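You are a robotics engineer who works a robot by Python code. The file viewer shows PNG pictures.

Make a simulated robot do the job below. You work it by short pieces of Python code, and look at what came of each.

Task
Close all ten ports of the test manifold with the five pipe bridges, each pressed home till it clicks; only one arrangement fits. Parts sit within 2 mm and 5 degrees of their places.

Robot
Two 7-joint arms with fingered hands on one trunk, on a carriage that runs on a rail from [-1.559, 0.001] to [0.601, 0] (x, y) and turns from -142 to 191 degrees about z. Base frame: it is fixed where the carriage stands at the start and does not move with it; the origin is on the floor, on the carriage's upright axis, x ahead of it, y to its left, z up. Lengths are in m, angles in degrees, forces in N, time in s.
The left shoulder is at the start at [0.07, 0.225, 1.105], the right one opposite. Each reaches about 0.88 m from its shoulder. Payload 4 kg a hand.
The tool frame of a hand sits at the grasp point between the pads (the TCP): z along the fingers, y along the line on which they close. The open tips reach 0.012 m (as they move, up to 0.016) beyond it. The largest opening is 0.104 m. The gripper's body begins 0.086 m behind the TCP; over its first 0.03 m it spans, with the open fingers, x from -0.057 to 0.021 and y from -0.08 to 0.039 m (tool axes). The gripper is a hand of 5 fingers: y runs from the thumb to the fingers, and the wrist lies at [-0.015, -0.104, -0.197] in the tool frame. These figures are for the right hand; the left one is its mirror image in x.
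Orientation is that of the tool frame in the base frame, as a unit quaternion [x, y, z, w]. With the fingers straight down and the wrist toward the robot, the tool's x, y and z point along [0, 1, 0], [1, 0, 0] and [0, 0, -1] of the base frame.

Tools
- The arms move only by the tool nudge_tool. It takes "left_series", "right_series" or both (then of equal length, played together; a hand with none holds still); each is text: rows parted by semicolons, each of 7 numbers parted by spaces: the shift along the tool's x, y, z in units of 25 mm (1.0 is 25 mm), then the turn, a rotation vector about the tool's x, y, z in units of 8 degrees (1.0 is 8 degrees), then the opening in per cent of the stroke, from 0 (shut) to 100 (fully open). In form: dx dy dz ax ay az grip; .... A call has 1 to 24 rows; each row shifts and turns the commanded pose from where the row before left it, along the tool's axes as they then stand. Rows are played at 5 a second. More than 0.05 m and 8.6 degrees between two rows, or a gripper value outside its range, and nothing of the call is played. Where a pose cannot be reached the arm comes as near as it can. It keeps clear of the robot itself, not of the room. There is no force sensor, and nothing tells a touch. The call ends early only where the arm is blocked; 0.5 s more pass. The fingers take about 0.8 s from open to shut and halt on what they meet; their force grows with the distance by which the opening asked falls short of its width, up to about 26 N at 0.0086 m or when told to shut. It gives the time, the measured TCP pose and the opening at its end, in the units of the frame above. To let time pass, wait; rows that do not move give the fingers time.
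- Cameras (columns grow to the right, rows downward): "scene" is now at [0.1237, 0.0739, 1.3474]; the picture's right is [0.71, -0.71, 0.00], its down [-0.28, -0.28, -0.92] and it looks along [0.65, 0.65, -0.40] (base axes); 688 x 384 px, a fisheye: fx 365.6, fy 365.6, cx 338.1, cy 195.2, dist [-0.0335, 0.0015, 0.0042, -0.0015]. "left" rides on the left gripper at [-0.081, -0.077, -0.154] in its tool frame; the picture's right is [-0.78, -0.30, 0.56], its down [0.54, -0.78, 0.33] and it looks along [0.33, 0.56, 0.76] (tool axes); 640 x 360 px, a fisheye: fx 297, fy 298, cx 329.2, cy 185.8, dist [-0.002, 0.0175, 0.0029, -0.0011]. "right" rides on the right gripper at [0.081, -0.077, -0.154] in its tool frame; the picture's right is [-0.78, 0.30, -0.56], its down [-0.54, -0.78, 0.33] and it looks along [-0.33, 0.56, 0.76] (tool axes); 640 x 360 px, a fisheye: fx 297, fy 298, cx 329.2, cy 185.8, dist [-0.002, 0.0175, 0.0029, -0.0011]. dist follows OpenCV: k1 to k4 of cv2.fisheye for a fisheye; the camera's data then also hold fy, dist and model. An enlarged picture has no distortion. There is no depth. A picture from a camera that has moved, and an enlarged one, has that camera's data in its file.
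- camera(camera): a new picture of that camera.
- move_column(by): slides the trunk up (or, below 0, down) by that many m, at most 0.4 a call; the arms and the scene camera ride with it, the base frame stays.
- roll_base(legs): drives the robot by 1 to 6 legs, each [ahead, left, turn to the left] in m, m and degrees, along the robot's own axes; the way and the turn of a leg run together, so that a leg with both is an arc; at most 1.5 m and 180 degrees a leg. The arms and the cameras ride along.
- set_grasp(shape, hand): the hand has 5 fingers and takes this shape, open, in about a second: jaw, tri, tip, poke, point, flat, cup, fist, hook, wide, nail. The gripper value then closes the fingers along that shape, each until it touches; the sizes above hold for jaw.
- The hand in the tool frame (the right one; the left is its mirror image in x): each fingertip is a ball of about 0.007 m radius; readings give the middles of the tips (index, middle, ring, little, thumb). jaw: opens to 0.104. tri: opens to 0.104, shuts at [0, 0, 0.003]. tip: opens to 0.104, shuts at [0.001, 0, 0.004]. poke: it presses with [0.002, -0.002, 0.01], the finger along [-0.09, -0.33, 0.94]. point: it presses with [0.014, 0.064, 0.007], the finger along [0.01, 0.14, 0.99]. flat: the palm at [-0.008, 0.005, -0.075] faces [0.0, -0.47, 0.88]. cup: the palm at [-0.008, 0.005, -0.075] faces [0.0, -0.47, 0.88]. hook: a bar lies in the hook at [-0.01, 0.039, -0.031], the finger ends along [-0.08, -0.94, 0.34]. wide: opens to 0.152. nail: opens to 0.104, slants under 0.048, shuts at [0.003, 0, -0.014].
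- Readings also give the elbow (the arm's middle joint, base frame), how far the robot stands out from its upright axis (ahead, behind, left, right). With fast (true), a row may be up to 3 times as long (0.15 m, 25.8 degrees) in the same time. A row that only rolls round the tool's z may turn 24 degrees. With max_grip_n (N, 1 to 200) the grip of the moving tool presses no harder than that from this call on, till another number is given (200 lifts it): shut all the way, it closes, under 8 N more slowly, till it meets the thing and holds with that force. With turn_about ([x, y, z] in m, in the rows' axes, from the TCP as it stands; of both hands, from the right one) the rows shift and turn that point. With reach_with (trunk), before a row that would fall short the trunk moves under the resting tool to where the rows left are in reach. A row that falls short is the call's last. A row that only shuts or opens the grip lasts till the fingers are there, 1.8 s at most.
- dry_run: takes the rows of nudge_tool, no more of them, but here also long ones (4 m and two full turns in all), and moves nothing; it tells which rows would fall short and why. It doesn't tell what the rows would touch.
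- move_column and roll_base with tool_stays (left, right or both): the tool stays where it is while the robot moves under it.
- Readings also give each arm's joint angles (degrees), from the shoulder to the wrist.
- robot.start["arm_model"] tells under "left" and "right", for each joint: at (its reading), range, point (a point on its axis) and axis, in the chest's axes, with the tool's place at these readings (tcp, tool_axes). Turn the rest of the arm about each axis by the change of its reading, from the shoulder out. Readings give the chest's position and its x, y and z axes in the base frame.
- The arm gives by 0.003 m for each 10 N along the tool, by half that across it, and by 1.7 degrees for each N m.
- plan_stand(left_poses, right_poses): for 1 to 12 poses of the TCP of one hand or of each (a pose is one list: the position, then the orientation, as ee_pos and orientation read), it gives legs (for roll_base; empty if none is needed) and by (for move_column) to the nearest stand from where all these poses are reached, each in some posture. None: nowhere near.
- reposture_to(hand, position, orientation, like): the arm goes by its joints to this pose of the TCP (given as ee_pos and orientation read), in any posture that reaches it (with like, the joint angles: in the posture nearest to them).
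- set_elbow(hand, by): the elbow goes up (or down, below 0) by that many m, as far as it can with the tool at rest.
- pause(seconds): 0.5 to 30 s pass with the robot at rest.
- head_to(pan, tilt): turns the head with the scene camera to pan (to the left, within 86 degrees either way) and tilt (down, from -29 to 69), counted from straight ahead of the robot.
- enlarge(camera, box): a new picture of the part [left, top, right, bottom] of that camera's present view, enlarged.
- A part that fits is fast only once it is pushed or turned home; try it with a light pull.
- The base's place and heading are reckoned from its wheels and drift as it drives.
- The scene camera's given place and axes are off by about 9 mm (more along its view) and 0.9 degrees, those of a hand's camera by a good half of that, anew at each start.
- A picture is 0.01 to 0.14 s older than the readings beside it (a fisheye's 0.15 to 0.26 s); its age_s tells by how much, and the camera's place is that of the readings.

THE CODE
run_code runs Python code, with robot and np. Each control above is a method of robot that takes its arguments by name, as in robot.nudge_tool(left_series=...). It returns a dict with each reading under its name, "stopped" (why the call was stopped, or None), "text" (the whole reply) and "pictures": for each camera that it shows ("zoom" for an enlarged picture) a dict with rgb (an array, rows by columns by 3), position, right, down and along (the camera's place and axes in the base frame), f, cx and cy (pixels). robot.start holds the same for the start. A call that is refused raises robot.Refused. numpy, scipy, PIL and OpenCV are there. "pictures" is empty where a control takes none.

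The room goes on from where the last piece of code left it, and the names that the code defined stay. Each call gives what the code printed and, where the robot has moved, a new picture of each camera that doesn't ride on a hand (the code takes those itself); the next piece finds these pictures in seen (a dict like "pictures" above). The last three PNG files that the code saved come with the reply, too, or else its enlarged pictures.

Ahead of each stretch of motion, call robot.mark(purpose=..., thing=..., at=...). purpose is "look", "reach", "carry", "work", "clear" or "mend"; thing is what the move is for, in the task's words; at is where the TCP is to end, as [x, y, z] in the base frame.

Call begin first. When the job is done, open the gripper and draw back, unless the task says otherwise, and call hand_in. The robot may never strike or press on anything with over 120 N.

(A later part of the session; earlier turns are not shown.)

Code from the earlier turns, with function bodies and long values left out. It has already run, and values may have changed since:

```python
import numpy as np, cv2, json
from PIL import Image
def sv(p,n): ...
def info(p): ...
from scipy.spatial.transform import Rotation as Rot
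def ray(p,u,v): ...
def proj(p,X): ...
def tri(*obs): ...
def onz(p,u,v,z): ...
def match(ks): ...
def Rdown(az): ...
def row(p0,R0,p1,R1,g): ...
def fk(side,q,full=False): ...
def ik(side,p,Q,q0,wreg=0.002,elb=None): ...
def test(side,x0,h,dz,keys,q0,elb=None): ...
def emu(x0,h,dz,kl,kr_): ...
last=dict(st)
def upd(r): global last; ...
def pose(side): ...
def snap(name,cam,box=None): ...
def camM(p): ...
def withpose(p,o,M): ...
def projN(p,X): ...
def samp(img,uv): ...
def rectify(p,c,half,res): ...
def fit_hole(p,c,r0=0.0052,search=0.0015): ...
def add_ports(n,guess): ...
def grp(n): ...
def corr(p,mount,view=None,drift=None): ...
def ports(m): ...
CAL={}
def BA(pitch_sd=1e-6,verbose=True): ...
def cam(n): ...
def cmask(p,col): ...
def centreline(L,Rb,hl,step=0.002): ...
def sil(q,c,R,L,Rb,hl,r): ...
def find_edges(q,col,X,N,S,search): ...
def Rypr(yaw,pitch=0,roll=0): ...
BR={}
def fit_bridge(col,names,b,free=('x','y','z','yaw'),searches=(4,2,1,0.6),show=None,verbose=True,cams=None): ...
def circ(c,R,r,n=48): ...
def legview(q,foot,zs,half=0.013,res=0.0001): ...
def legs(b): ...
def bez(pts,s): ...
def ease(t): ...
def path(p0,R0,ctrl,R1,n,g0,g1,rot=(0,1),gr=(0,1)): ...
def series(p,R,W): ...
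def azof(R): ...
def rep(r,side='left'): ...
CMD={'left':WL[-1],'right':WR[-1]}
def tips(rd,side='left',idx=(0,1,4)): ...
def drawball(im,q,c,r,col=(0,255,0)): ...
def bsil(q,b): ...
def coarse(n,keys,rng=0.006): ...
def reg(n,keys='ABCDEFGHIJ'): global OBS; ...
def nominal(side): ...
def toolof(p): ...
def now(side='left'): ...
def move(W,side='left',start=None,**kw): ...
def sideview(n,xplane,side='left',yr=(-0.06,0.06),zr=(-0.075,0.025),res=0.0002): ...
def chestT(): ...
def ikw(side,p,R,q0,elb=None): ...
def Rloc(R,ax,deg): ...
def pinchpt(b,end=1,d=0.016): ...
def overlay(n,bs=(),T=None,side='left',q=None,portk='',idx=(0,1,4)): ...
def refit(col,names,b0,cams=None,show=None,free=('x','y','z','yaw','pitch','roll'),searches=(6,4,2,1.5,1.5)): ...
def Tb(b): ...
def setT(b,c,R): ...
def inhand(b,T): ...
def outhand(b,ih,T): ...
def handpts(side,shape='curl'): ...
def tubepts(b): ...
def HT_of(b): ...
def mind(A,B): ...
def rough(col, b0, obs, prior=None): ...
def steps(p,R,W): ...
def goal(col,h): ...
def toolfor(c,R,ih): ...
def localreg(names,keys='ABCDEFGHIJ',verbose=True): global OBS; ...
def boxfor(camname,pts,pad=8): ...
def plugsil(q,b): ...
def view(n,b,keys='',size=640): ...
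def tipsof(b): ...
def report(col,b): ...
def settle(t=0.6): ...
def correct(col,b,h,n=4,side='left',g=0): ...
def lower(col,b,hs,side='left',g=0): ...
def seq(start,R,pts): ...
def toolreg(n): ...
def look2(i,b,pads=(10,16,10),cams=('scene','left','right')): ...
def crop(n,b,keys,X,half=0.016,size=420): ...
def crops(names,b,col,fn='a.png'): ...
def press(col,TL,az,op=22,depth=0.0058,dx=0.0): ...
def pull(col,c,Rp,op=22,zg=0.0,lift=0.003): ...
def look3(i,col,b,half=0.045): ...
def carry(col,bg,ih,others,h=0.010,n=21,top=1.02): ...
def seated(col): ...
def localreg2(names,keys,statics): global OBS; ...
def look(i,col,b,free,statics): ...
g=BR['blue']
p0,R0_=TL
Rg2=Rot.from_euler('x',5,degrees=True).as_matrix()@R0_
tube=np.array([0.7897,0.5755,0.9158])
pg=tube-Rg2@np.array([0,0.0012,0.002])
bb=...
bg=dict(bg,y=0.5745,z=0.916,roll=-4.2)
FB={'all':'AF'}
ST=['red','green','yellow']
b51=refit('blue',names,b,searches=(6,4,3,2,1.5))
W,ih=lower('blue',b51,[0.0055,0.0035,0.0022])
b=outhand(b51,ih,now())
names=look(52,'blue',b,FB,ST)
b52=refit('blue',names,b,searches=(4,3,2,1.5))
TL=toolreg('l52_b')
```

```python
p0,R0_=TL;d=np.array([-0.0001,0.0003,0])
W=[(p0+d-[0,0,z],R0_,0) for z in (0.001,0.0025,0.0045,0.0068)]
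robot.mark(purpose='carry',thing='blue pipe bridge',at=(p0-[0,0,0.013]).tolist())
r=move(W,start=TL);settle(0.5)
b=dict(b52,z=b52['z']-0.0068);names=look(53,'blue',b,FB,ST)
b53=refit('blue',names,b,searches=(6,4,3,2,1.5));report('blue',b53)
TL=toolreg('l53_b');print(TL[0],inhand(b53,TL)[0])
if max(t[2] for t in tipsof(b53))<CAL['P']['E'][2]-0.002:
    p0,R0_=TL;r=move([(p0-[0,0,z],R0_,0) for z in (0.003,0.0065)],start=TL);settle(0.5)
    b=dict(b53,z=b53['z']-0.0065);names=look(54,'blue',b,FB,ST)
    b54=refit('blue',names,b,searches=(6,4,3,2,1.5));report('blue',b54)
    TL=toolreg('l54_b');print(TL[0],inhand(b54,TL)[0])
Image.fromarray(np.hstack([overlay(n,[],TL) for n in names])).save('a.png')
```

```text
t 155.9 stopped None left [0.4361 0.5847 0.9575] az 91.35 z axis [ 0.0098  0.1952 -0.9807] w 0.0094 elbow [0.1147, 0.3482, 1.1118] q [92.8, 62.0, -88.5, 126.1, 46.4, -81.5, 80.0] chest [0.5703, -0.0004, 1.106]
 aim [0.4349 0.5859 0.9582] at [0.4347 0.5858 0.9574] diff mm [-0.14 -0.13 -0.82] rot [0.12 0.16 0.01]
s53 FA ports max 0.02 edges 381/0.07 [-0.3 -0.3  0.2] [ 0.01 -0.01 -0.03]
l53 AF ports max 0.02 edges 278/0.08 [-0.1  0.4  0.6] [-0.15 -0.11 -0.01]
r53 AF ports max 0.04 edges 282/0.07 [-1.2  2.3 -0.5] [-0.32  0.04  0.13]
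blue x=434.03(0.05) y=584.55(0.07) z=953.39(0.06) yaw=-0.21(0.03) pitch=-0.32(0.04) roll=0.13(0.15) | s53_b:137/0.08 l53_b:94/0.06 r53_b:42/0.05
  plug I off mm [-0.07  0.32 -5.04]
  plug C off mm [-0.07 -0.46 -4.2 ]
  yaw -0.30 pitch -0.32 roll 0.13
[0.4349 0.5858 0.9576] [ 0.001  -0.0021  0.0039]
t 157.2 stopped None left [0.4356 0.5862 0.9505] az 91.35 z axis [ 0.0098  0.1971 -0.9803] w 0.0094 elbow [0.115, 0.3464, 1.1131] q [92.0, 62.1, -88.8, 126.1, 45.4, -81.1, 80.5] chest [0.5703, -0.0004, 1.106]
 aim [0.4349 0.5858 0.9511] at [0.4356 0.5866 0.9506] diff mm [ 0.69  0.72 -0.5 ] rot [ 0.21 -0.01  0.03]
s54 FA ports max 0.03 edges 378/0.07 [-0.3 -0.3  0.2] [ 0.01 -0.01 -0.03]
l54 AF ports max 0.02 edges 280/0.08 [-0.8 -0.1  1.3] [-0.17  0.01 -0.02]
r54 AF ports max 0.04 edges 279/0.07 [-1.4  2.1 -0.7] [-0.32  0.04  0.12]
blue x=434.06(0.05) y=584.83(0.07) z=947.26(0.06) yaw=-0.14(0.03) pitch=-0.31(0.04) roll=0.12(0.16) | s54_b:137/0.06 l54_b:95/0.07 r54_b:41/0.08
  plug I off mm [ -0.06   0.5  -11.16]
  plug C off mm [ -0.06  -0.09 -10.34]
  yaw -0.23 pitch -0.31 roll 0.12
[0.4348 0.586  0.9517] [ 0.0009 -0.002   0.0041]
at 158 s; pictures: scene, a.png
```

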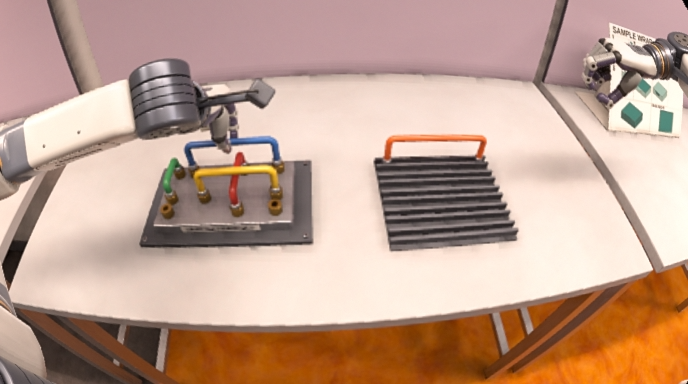

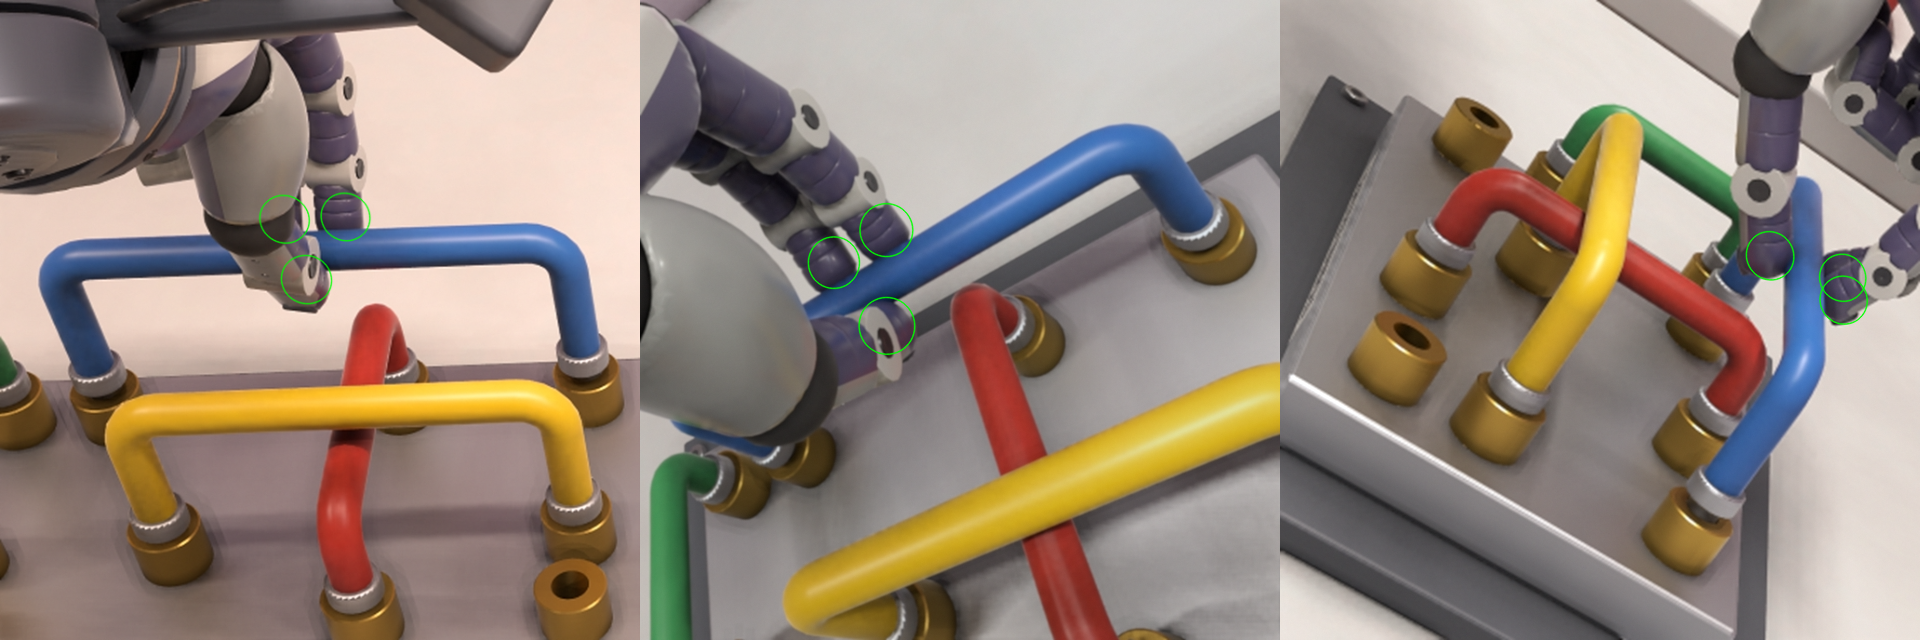

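```python
cb_,Rp=press('blue',TL,90,op=20,depth=0.0065)
b=seated('blue');names=look(55,'blue',b,FB,ST)
b55=refit('blue',names,b,searches=(3,2,1.5));report('blue',b55)
TL=toolreg('l55_b');print(TL[0],'deflection mm',(TL[0]-CMD['left'][0])*1000,inhand(b55,TL)[0])
Image.fromarray(np.hstack([overlay(n,[],TL) for n in names])).save('a.png')
if max(t[2] for t in tipsof(b55))<CAL['P']['E'][2]-0.0131:
    pull('blue',cb_+[-0.006,0,0],Rp,op=20,zg=-0.002,lift=0.0045)
    names=look(56,'blue',b55,FB,ST)
    b56=refit('blue',names,b55,searches=(4,3,2,1.5));report('blue',b56)
    TL=toolreg('l56_b');print(TL[0],'deflection mm',(TL[0]-CMD['left'][0])*1000,inhand(b56,TL)[0])
    Image.fromarray(np.hstack([overlay(n,[],TL) for n in names])).save('b.png')
```

```text
t 162.0 stopped None left [0.4351 0.5862 0.9587] az 89.77 z axis [-0.006  0.008 -1.   ] w 0.0001 elbow [0.1266, 0.3552, 1.1267] q [95.4, 59.6, -87.6, 118.3, 60.3, -82.4, 71.4] chest [0.5708, 0.0001, 1.1063]
 aim [0.4345 0.5858 0.9535] at [0.4353 0.5851 0.9594] diff mm [ 0.86 -0.61  5.87] rot [ 0.51  0.13 -0.19]
[[-0.0078, 0.0042, 0.0038], [0.0088, 0.0016, 0.0013], [0.0247, -0.0029, -0.0658], [0.0365, -0.0063, -0.0711], [-0.0001, -0.0031, 0.0024]]
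s55 FA ports max 0.01 edges 380/0.07 [-0.3 -0.3  0.2] [ 0.01 -0.01 -0.03]
l55 AF ports max 0.03 edges 313/0.08 [-0.8  1.4  0.2] [-0.1  -0.04 -0.05]
r55 AF ports max 0.05 edges 287/0.07 [-0.4  3.3 -1.7] [-0.33 -0.02  0.12]
blue x=434.49(0.05) y=584.54(0.05) z=944.36(0.06) yaw=0.14(0.03) pitch=0.02(0.04) roll=0.19(0.14) | s55_b:147/0.05 l55_b:78/0.05 r55_b:59/0.09
  plug I off mm [  0.02  -0.07 -13.62]
  plug C off mm [  0.02   0.06 -13.67]
  yaw 0.05 pitch 0.02 roll 0.19
[0.4347 0.5863 0.9594] deflection mm [0.2908 0.5798 5.9036] [ 0.0002 -0.0019  0.015 ]
t 165.3 stopped None left [0.4288 0.5853 0.9437] az 89.77 z axis [-0.004  0.    -1.   ] w 0.0091 elbow [0.1234, 0.3535, 1.1189] q [93.6, 60.6, -87.8, 118.6, 59.1, -81.3, 71.2] chest [0.5705, 0.0002, 1.1061]
 aim [0.4285 0.5868 0.9467] at [0.4294 0.5861 0.9452] diff mm [ 0.94 -0.62 -1.53] rot [-0.05  0.32 -0.33]
[[-0.0088, 0.01, 0.0041], [0.0081, 0.0098, 0.0041], [0.0246, -0.0061, -0.0596], [0.0372, -0.0071, -0.0657], [0.0003, -0.0139, 0.0027]] 0.0091
s56 FA ports max 0.02 edges 379/0.07 [-0.3 -0.3  0.2] [ 0.01 -0.01 -0.03]
l56 AF ports max 0.03 edges 309/0.08 [-1.5  1.1 -0.5] [-0.05 -0.11  0.09]
r56 AF ports max 0.05 edges 277/0.08 [-1.7  3.  -0.6] [-0.27  0.    0.12]
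blue x=434.52(0.06) y=584.59(0.07) z=944.38(0.07) yaw=0.17(0.04) pitch=0.10(0.05) roll=0.25(0.16) | s56_b:137/0.06 l56_b:65/0.07 r56_b:41/0.10
  plug I off mm [ -0.05   0.   -13.49]
  plug C off mm [ -0.05   0.21 -13.77]
  yaw 0.08 pitch 0.10 roll 0.25
[0.4281 0.5871 0.9449] deflection mm [-0.3401  0.3711 -1.7688] [-0.0064 -0.0025  0.0005]
at 166 s; pictures: scene, a.png, b.png
```

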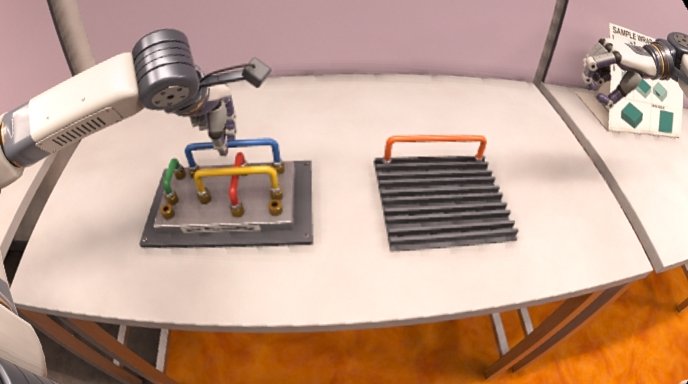

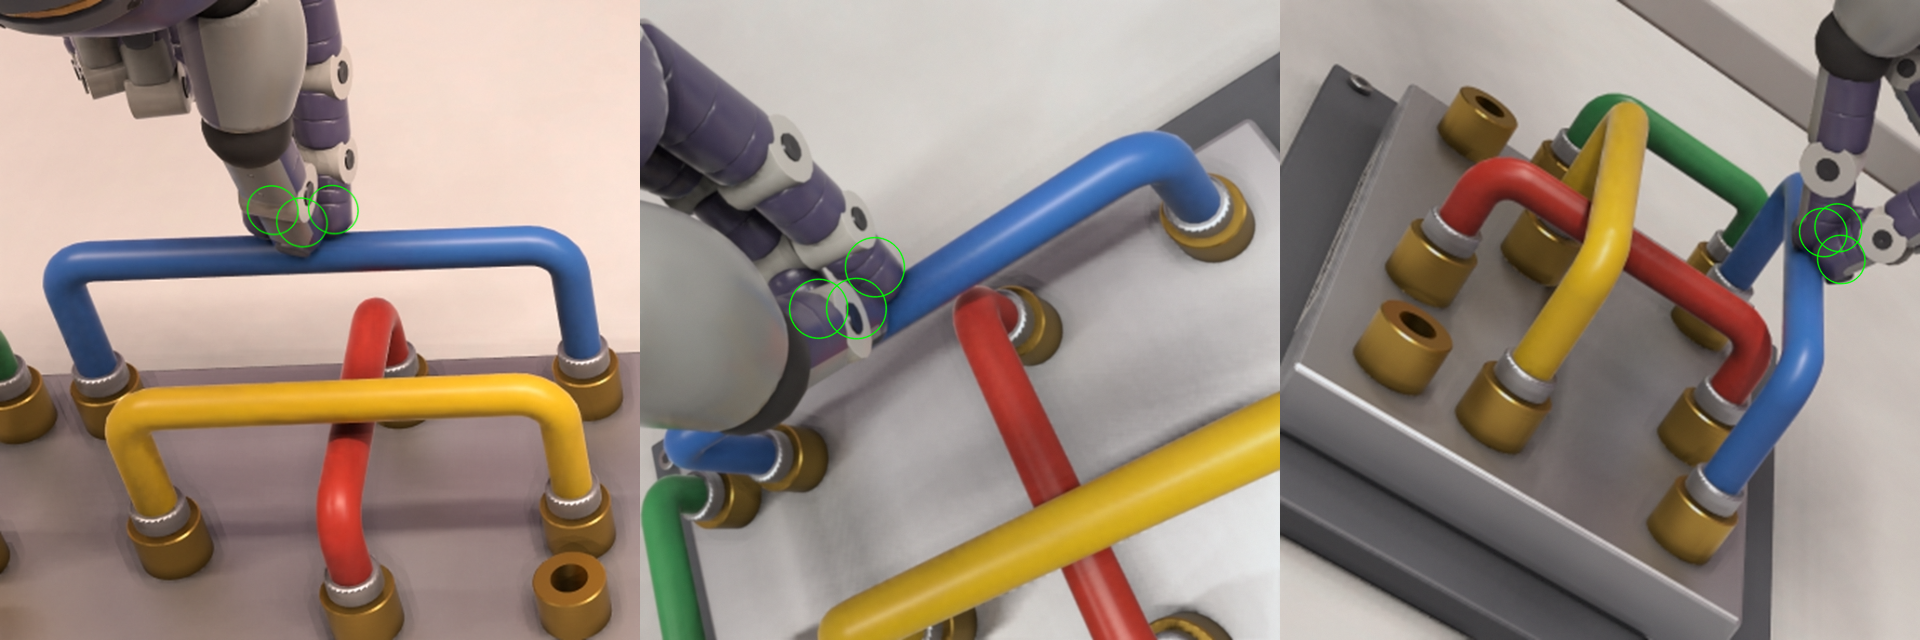

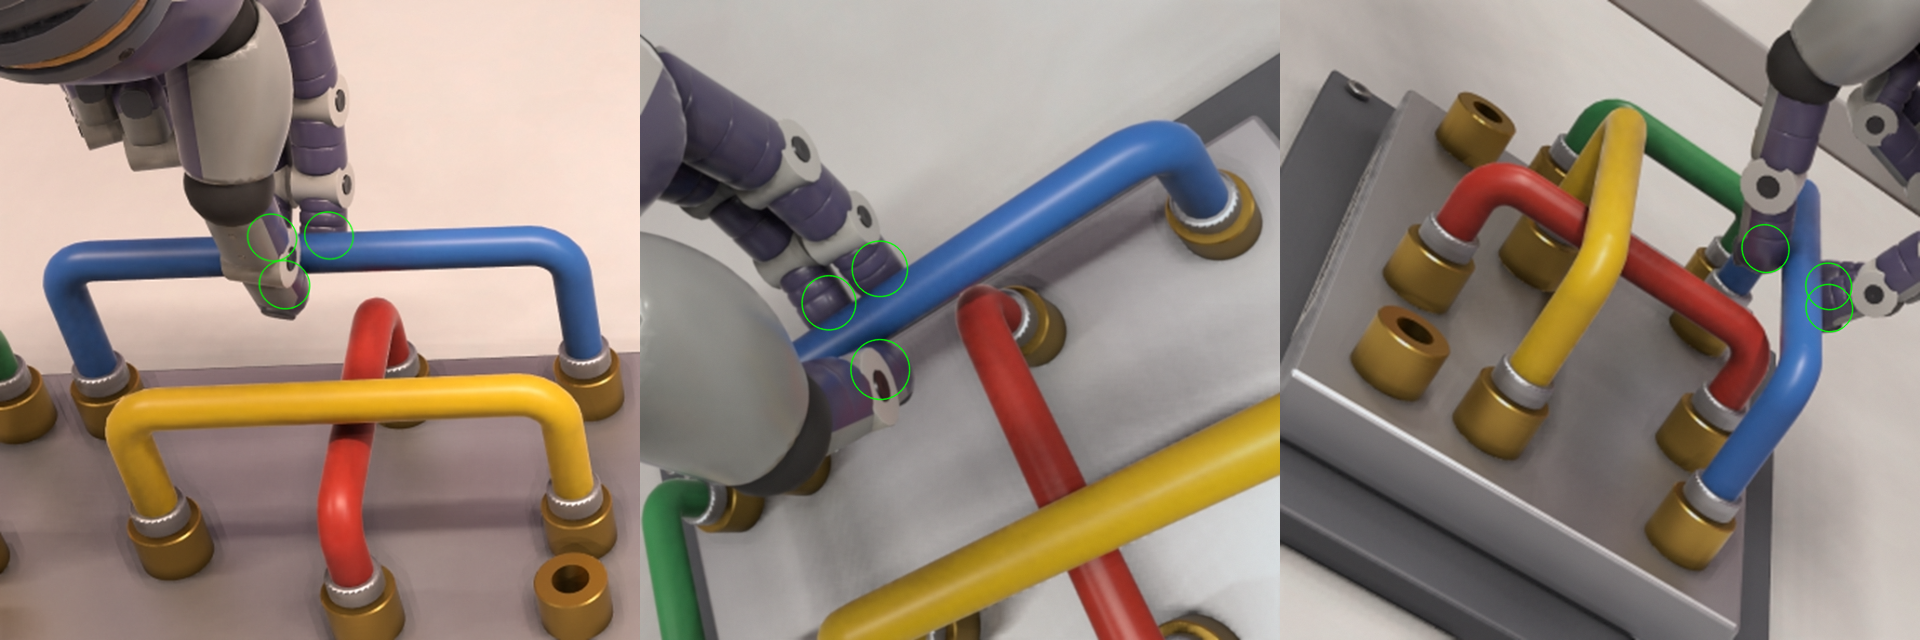

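```python
snap('s56_o','scene',[375,115,500,200])
g=refit('orange',['s56_o'],BR['orange'],free=('x','y','yaw','roll'),searches=(5,3,2,1.5))
pc,Rc,_=CMD['left'];hov=np.array([g['x'],g['y']+0.002,g['z']+0.030]);Rg=Rdown(g['yaw']+90+1.5);s=pc-[0,0,0.0015]
W=[(s,Rc,20)]*2+path(s,Rc,[s+[0,0,0.07],(0.61,0.6,1.0),hov+[0,0,0.065],hov],Rg,15,20,20)
chk=W+[(np.array([0.42,0.497,z]),Rdown(91),20) for z in (1.02,0.97,0.945)]
print(steps(pc,Rc,W),robot.dry_run(left_series=series(pc,Rc,chk))['text'].split('\n')[0])
robot.mark(purpose='reach',thing='orange pipe bridge',at=[g['x'],g['y'],g['z']+0.002])
r=move(W,start=(pc,Rc));settle();print(last['left_fingertips']);CMD['left']=W[-1]
names,TL=look3(57,'orange',g);CAL['view']['s57']=CAL['view']['s47']
for n in names:
    bb=refit('orange',[n],g,free=('x','y','yaw'),searches=(5,3,2,1.5));print('   in tool',inhand(bb,TL)[0])
Image.fromarray(np.hstack([overlay(n,[g],TL) for n in names])).save('a.png')
```

```text
orange x=789.40(0.06) y=610.00(0.04) yaw=0.05(0.04) roll=-0.26(0.38) | s56_o:152/0.05
[np.float64(0.035582670355800254), np.float64(0.1369752221734857)] every row is in reach
t 169.7 stopped None left [0.7904 0.6098 0.9463] az 91.37 z axis [-0.008   0.0039 -1.    ] w 0.0198 elbow [0.4664, 0.4375, 1.1365] q [95.1, -2.1, -90.5, 67.8, 58.0, -87.2, 83.4] chest [0.5703, 0.0004, 1.1045]
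 aim [0.7894 0.612  0.95  ] at [0.7905 0.6103 0.9472] diff mm [ 1.14 -1.7  -2.77] rot [ 0.09  0.39 -0.34]
[[-0.0093, 0.0173, 0.0041], [0.0087, 0.0175, 0.0035], [0.0252, -0.0079, -0.0554], [0.0376, -0.0077, -0.0617], [-0.0003, -0.0189, 0.0031]]
orange x=789.23(0.04) y=610.18(0.04) yaw=0.10(0.03) | s57_b:148/0.04
   in tool [ 0.001  -0.0001  0.0277]
orange x=790.74(0.18) y=609.28(0.05) yaw=0.06(0.06) | l57_b:62/0.07
   in tool [-0.0005 -0.001   0.0277]
orange x=789.38(0.09) y=610.31(0.04) yaw=-0.03(0.02) | r57_b:110/0.07
   in tool [0.0009 0.     0.0277]
at 170 s; pictures: scene, a.png
```

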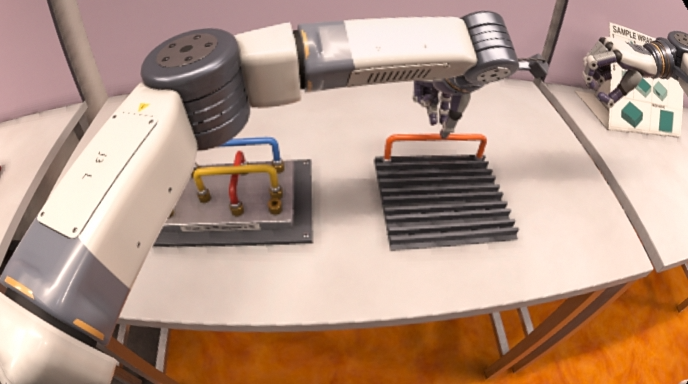

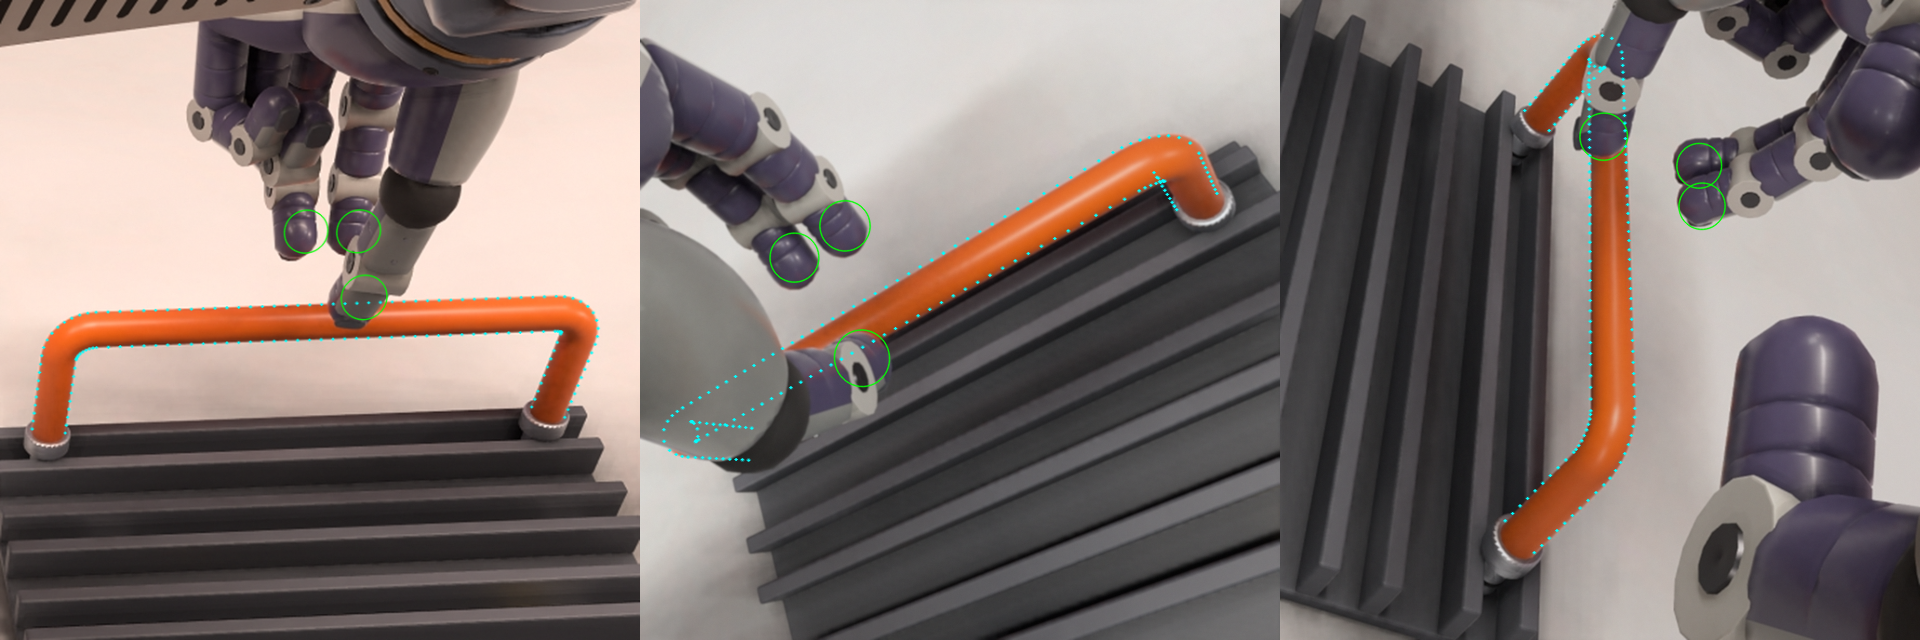

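```python
p0,R0_=TL;pg=p0+R0_@np.array([-0.0003,0.0012,0.0252])
W=path(p0,R0_,[pg],R0_,4,20,20)+[(pg,R0_,20),(pg,R0_,0)]
robot.mark(purpose='reach',thing='orange pipe bridge',at=pg.tolist())
r=move(W,start=TL,max_grip_n=3);settle();print(last['left_fingertips'],last['left_width']);CMD['left']=W[-1]
names,TL=look3(58,'orange',g);CAL['view']['s58']=CAL['view']['s47']
for n in names:
    bb=refit('orange',[n],g,free=('x','y','yaw','roll'),searches=(5,3,2,1.5));print('   in tool',inhand(bb,TL)[0])
bg=refit('orange',['s58_b','r58_b'],bb,searches=(3,2,1.5));print(inhand(bg,TL))
Image.fromarray(np.hstack([overlay(n,[bg],TL) for n in names])).save('a.png')
```

```text
t 172.7 stopped None left [0.7905 0.6101 0.9225] az 91.37 z axis [-0.008   0.0039 -1.    ] w 0.0055 elbow [0.463, 0.4391, 1.1238] q [92.9, -2.1, -91.5, 67.9, 56.2, -85.8, 84.4] chest [0.5703, 0.0002, 1.1045]
 aim [0.7905 0.6115 0.9225] at [0.7895 0.6113 0.9226] diff mm [-1.08 -0.19  0.18] rot [0.07 0.14 0.08]
[[-0.0086, 0.0093, 0.0038], [0.0091, 0.0105, 0.0043], [0.0255, -0.0063, -0.0596], [0.036, -0.0061, -0.0666], [0.0006, -0.0143, 0.0029]] 0.0059
orange x=789.28(0.07) y=609.62(0.04) yaw=0.44(0.04) roll=0.77(0.38) | s58_b:139/0.05
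   in tool [ 0.0001 -0.0018  0.0027]
orange x=789.18(0.17) y=608.50(0.06) yaw=0.44(0.06) roll=1.57(0.37) | l58_b:76/0.08
   in tool [ 0.0003 -0.003   0.0027]
orange x=789.18(0.17) y=609.70(0.04) yaw=0.32(0.03) roll=0.95(0.22) | r58_b:101/0.06
   in tool [ 0.0002 -0.0018  0.0027]
orange x=789.30(0.04) y=609.67(0.07) z=919.91(0.07) yaw=0.35(0.03) pitch=-0.01(0.04) roll=0.87(0.16) | s58_b:139/0.05 r58_b:101/0.06
(array([ 0.0001, -0.0018,  0.0027]), array([[-0.9998, -0.0166,  0.0092],
       [-0.0167,  0.9998, -0.0123],
       [-0.009 , -0.0124, -0.9999]]))
at 173 s; pictures: scene, a.png
```

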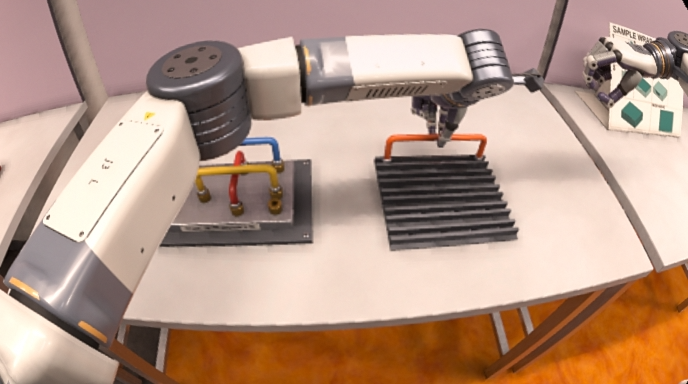

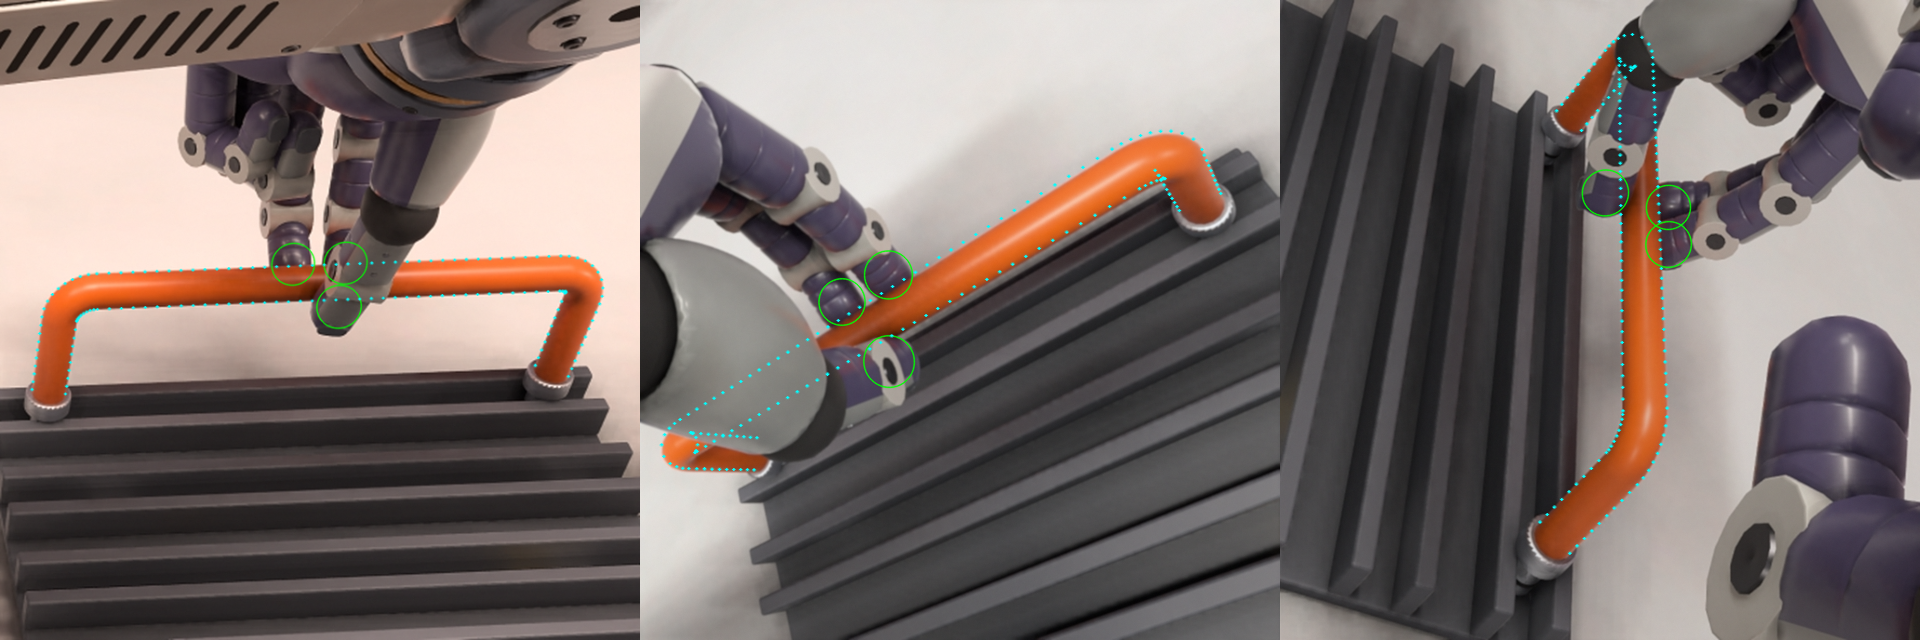

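```python
ih=inhand(bg,TL);pt,Rt=toolfor(*goal('orange',0.008),ih);p0,R0_=TL
W=[(p0+[0,0,z],R0_,0) for z in (0.004,0.013)];s=W[-1][0]
W+=path(s,R0_,[(s[0],s[1]-0.01,1.05),(0.66,0.47,1.03),(pt[0],pt[1]-0.005,1.06),(pt[0],pt[1],1.05),pt],Rt,19,0,0,rot=(0.1,0.8))
ob=np.vstack([tubepts(seated(c)) for c in ('red','green','yellow','blue')])
dm=np.array([mind(tubepts(outhand(bg,ih,w)),ob) for w in W]);dr=robot.dry_run(left_series=series(p0,R0_,W))['text'].split('\n')[0]
print(steps(p0,R0_,W),dr,np.round(dm,3))
assert dm.min()>0.027 and dr.startswith('every')
robot.mark(purpose='carry',thing='orange pipe bridge',at=toolfor(*goal('orange',-0.010),ih)[0].tolist())
r=move(W,start=TL);settle(0.8);print(last['left_fingertips'],last['left_width'])
FO={'all':''};ST=['red','green','yellow','blue']
b=outhand(bg,ih,now());names=look(59,'orange',b,FO,ST)
b59=refit('orange',names,b,searches=(6,4,3,2,1.5));report('orange',b59)
TL=toolreg('l59_b');print(TL[0],inhand(b59,TL))
Image.fromarray(np.hstack([view(n,b59,'FA') for n in names])).save('a.png');crops(names,b59,'orange','b.png')
```

```text
[np.float64(0.03387412899832818), np.float64(0.0908712808376802)] every row is in reach [0.191 0.191 0.191 0.187 0.179 0.164 0.145 0.125 0.099 0.071 0.046 0.033 0.037 0.041 0.044 0.046 0.052 0.036 0.03  0.03  0.03 ]
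t 177.8 stopped None left [0.4192 0.4949 0.9713] az 91.26 z axis [-0.0058 -0.0161 -0.9999] w 0.0065 elbow [0.0978, 0.3249, 1.1285] q [97.5, 66.5, -84.3, 134.9, 65.2, -91.2, 79.5] chest [0.5712, -0.0001, 1.1068]
 aim [0.4197 0.4966 0.9727] at [0.4191 0.4957 0.971 ] diff mm [-0.64 -0.85 -1.69] rot [-0.23 -0.05  0.25]
[[-0.0086, 0.0093, 0.0038], [0.0091, 0.0105, 0.0043], [0.0248, -0.0062, -0.0609], [0.0362, -0.0064, -0.0675], [0.0006, -0.0143, 0.0029]] 0.0065
s59  ports max 0.00 edges 315/0.08 [-0.3 -0.3  0.2] [ 0.01 -0.01 -0.03]
l59  ports max 0.00 edges 237/0.06 [0.4 1.3 0.5] [-0.07 -0.02 -0.04]
r59  ports max 0.00 edges 321/0.09 [-0.5  3.  -1. ] [-0.19 -0.01  0.24]
orange x=419.86(0.05) y=494.34(0.05) z=968.16(0.06) yaw=0.22(0.02) pitch=1.04(0.04) roll=-1.21(0.13) | s59_b:133/0.09 l59_b:70/0.05 r59_b:44/0.12
  plug F off mm [-0.91 -2.    7.81]
  plug A off mm [-0.94 -1.58  4.54]
  yaw 0.13 pitch 1.04 roll -1.21
[0.4198 0.4968 0.9713] (array([-0.0001, -0.0024,  0.0032]), array([[-0.9998, -0.0173, -0.01  ],
       [-0.0173,  0.9998,  0.003 ],
       [ 0.0099,  0.0032, -0.9999]]))
at 179 s; pictures: scene, a.png, b.png
```

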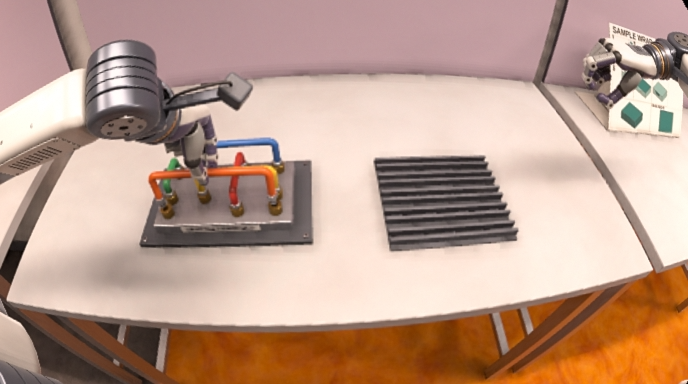

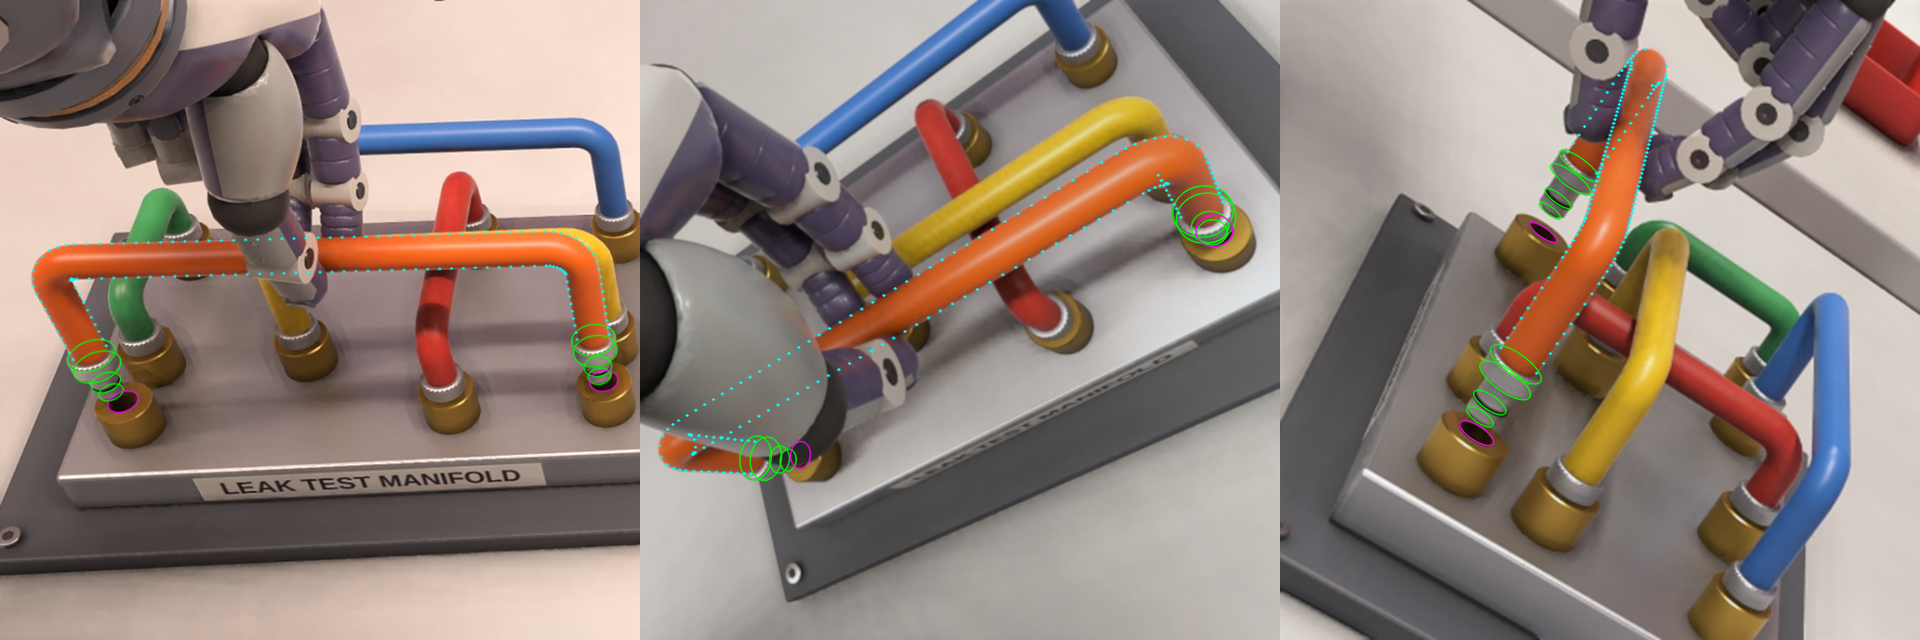

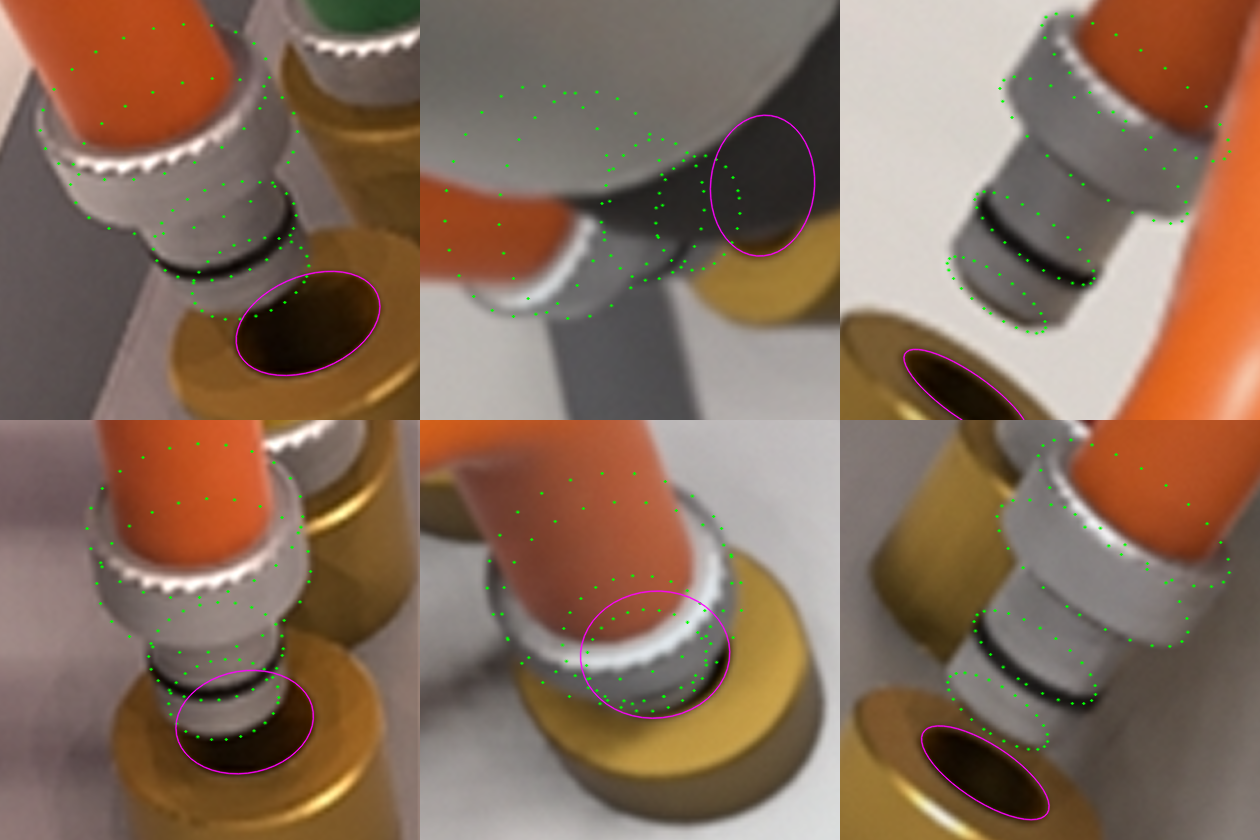

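```python
W,ih=lower('orange',b59,[0.0048,0.0032,0.0022])
robot.mark(purpose='carry',thing='orange pipe bridge',at=toolfor(*goal('orange',-0.010),ih)[0].tolist())
r=move(W);settle()
b=outhand(b59,ih,now());names=look(60,'orange',b,FO,ST)
b60=refit('orange',names,b,searches=(4,3,2,1.5));report('orange',b60)
TL=toolreg('l60_b');print(TL[0],inhand(b60,TL));crops(names,b60,'orange','b.png')
```

```text
t 179.5 stopped None left [0.4211 0.497  0.9665] az 91.15 z axis [ 0.0119  0.0101 -0.9999] w 0.0065 elbow [0.0931, 0.3202, 1.1264] q [96.5, 67.6, -84.5, 136.1, 63.0, -89.6, 80.4] chest [0.5715, 0.0001, 1.1068]
 aim [0.419 0.496 0.967] at [0.42   0.4961 0.9668] diff mm [ 0.99  0.12 -0.25] rot [ 0.15 -0.11  0.01]
s60  ports max 0.00 edges 327/0.07 [-0.3 -0.4  0.2] [ 0.01 -0.01 -0.03]
l60  ports max 0.00 edges 232/0.06 [-0.2  1.5  0.4] [-0.06 -0.    0.03]
r60  ports max 0.00 edges 315/0.08 [-0.6  2.9 -1. ] [-0.18 -0.01  0.24]
orange x=419.73(0.05) y=494.83(0.05) z=964.04(0.06) yaw=0.22(0.02) pitch=0.02(0.04) roll=0.36(0.13) | s60_b:134/0.05 l60_b:72/0.08 r60_b:45/0.16
  plug F off mm [0.11 0.3  2.06]
  plug A off mm [0.11 0.73 1.99]
  yaw 0.14 pitch 0.02 roll 0.36
[0.4196 0.4972 0.9672] (array([ 0.    , -0.0024,  0.0032]), array([[-0.9998, -0.0167, -0.0121],
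       [-0.0167,  0.9999, -0.0006],
       [ 0.0121, -0.0004, -0.9999]]))
at 180 s; pictures: scene, b.png
```

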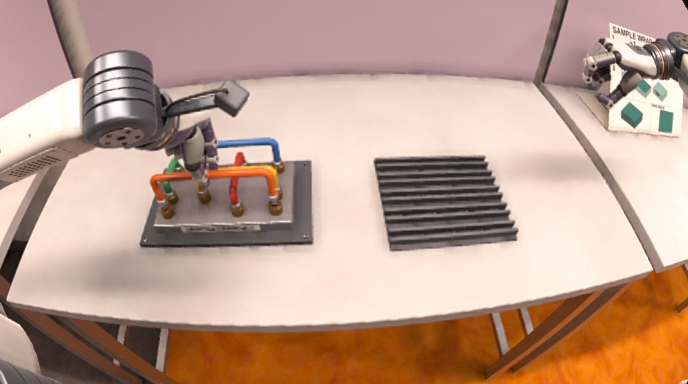

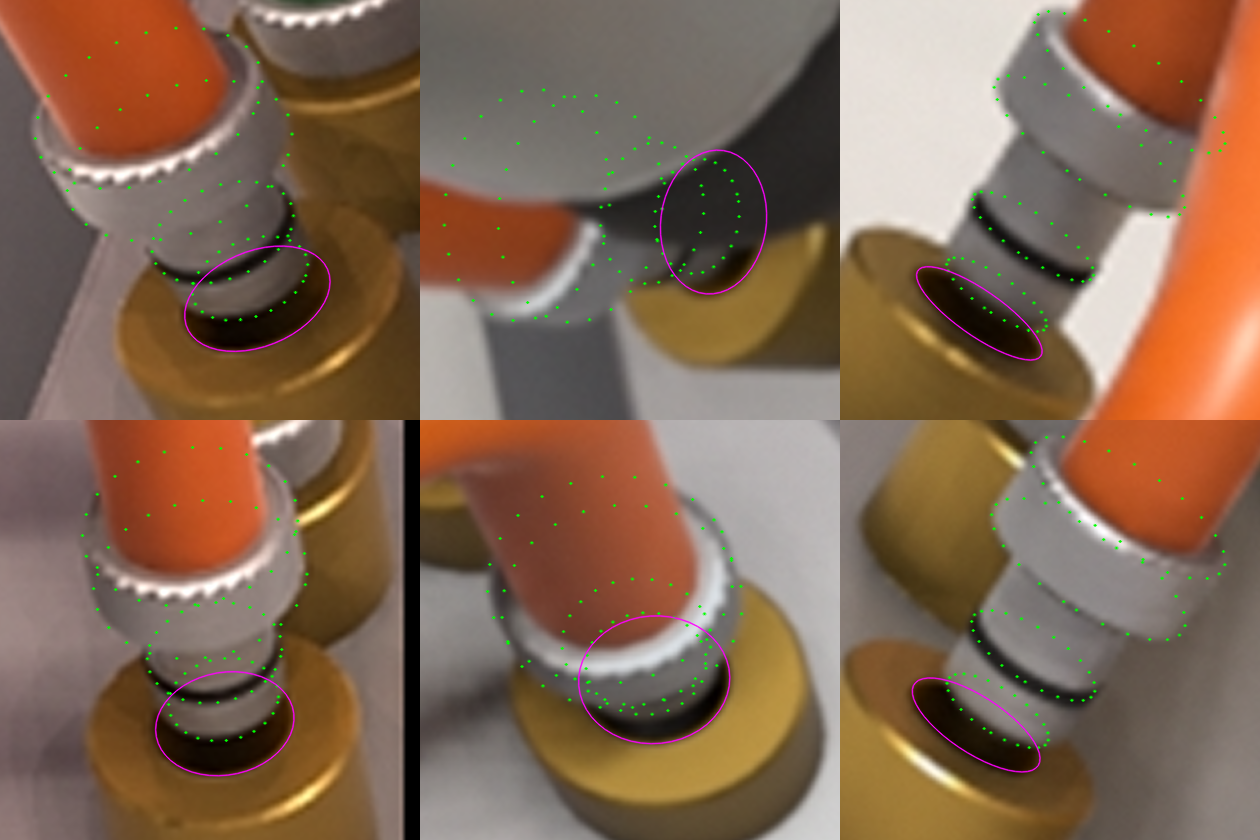

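```python
print(TL)
print(now('left'))
print(b60)
```

```text
(array([0.4196, 0.4972, 0.9672]), array([[-0.9997, -0.0206,  0.0117],
       [-0.0205,  0.9998,  0.006 ],
       [-0.0118,  0.0058, -0.9999]]))
(array([0.4199, 0.4959, 0.9669]), array([[-0.9997, -0.0201,  0.0117],
       [-0.02  ,  0.9998,  0.007 ],
       [-0.0118,  0.0067, -0.9999]]))
{'pitch': np.float64(0.024010385949979816), 'roll': np.float64(0.36265290181489684), 'Rb': np.float64(0.011380100582981932), 'r': 0.00585, 'x': np.float64(0.4197301142201822), 'y': np.float64(0.4948283208304309), 'z': np.float64(0.9640366434249401), 'yaw': np.float64(0.22339836828022258), 'L': 0.18, 'hl': 0.044500000000000005}
at 180 s; pictures: none, as the robot has not moved
```

```python
p0,R0_=TL
d=np.array([-0.0001,-0.0005,0])
R1=Rot.from_euler('z',-0.14,degrees=True).as_matrix()@R0_
W=[(p0+d-[0,0,z],R1,0) for z in (0.001,0.0025,0.0045,0.0062)]
robot.mark(purpose='carry',thing='orange pipe bridge',at=W[-1][0].tolist())
r=move(W,start=TL);settle()
CMD['left']=W[-1]
names=look(61,'orange',dict(b60,y=b60['y']-0.0005,z=b60['z']-0.0062),FO,ST)
b61=refit('orange',names,dict(b60,y=b60['y']-0.0005,z=b60['z']-0.0062))
report('orange',b61)
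TL=toolreg('l61_b');print(TL[0]);print(inhand(b61,TL))
```

```text
t 181.3 stopped None left [0.4223 0.4949 0.96  ] az 90.69 z axis [ 0.0099  0.0101 -0.9999] w 0.0065 elbow [0.0925, 0.3189, 1.1222] q [95.6, 68.0, -84.9, 136.6, 62.0, -88.8, 80.4] chest [0.5713, -0.0001, 1.1068]
 aim [0.4195 0.4967 0.961 ] at [0.4204 0.4952 0.9605] diff mm [ 0.85 -1.5  -0.48] rot [ 0.07  0.02 -0.39]
s61  ports max 0.00 edges 321/0.07 [-0.3 -0.4  0.3] [ 0.01 -0.02 -0.02]
l61  ports max 0.00 edges 241/0.07 [-0.7  0.8  0.4] [-0.07 -0.    0.03]
r61  ports max 0.00 edges 319/0.08 [ 0.1  2.9 -0.9] [-0.19 -0.01  0.22]
orange x=419.82(0.05) y=493.15(0.05) z=957.31(0.07) yaw=0.00(0.02) pitch=0.27(0.04) roll=1.58(0.12) | s61_b:131/0.07 l61_b:78/0.08 r61_b:43/0.12
  plug F off mm [-0.08  0.36 -4.26]
  plug A off mm [-0.08  0.11 -5.1 ]
  yaw -0.08 pitch 0.27 roll 1.58
[0.4197 0.4958 0.9608]
(array([-0.0001, -0.0027,  0.0035]), array([[-0.9998, -0.0121, -0.0162],
       [-0.0117,  0.9997, -0.0219],
       [ 0.0165, -0.0217, -0.9996]]))
at 182 s; pictures: scene, 891_zoom.png, 893_zoom.png, 895_zoom.png
```

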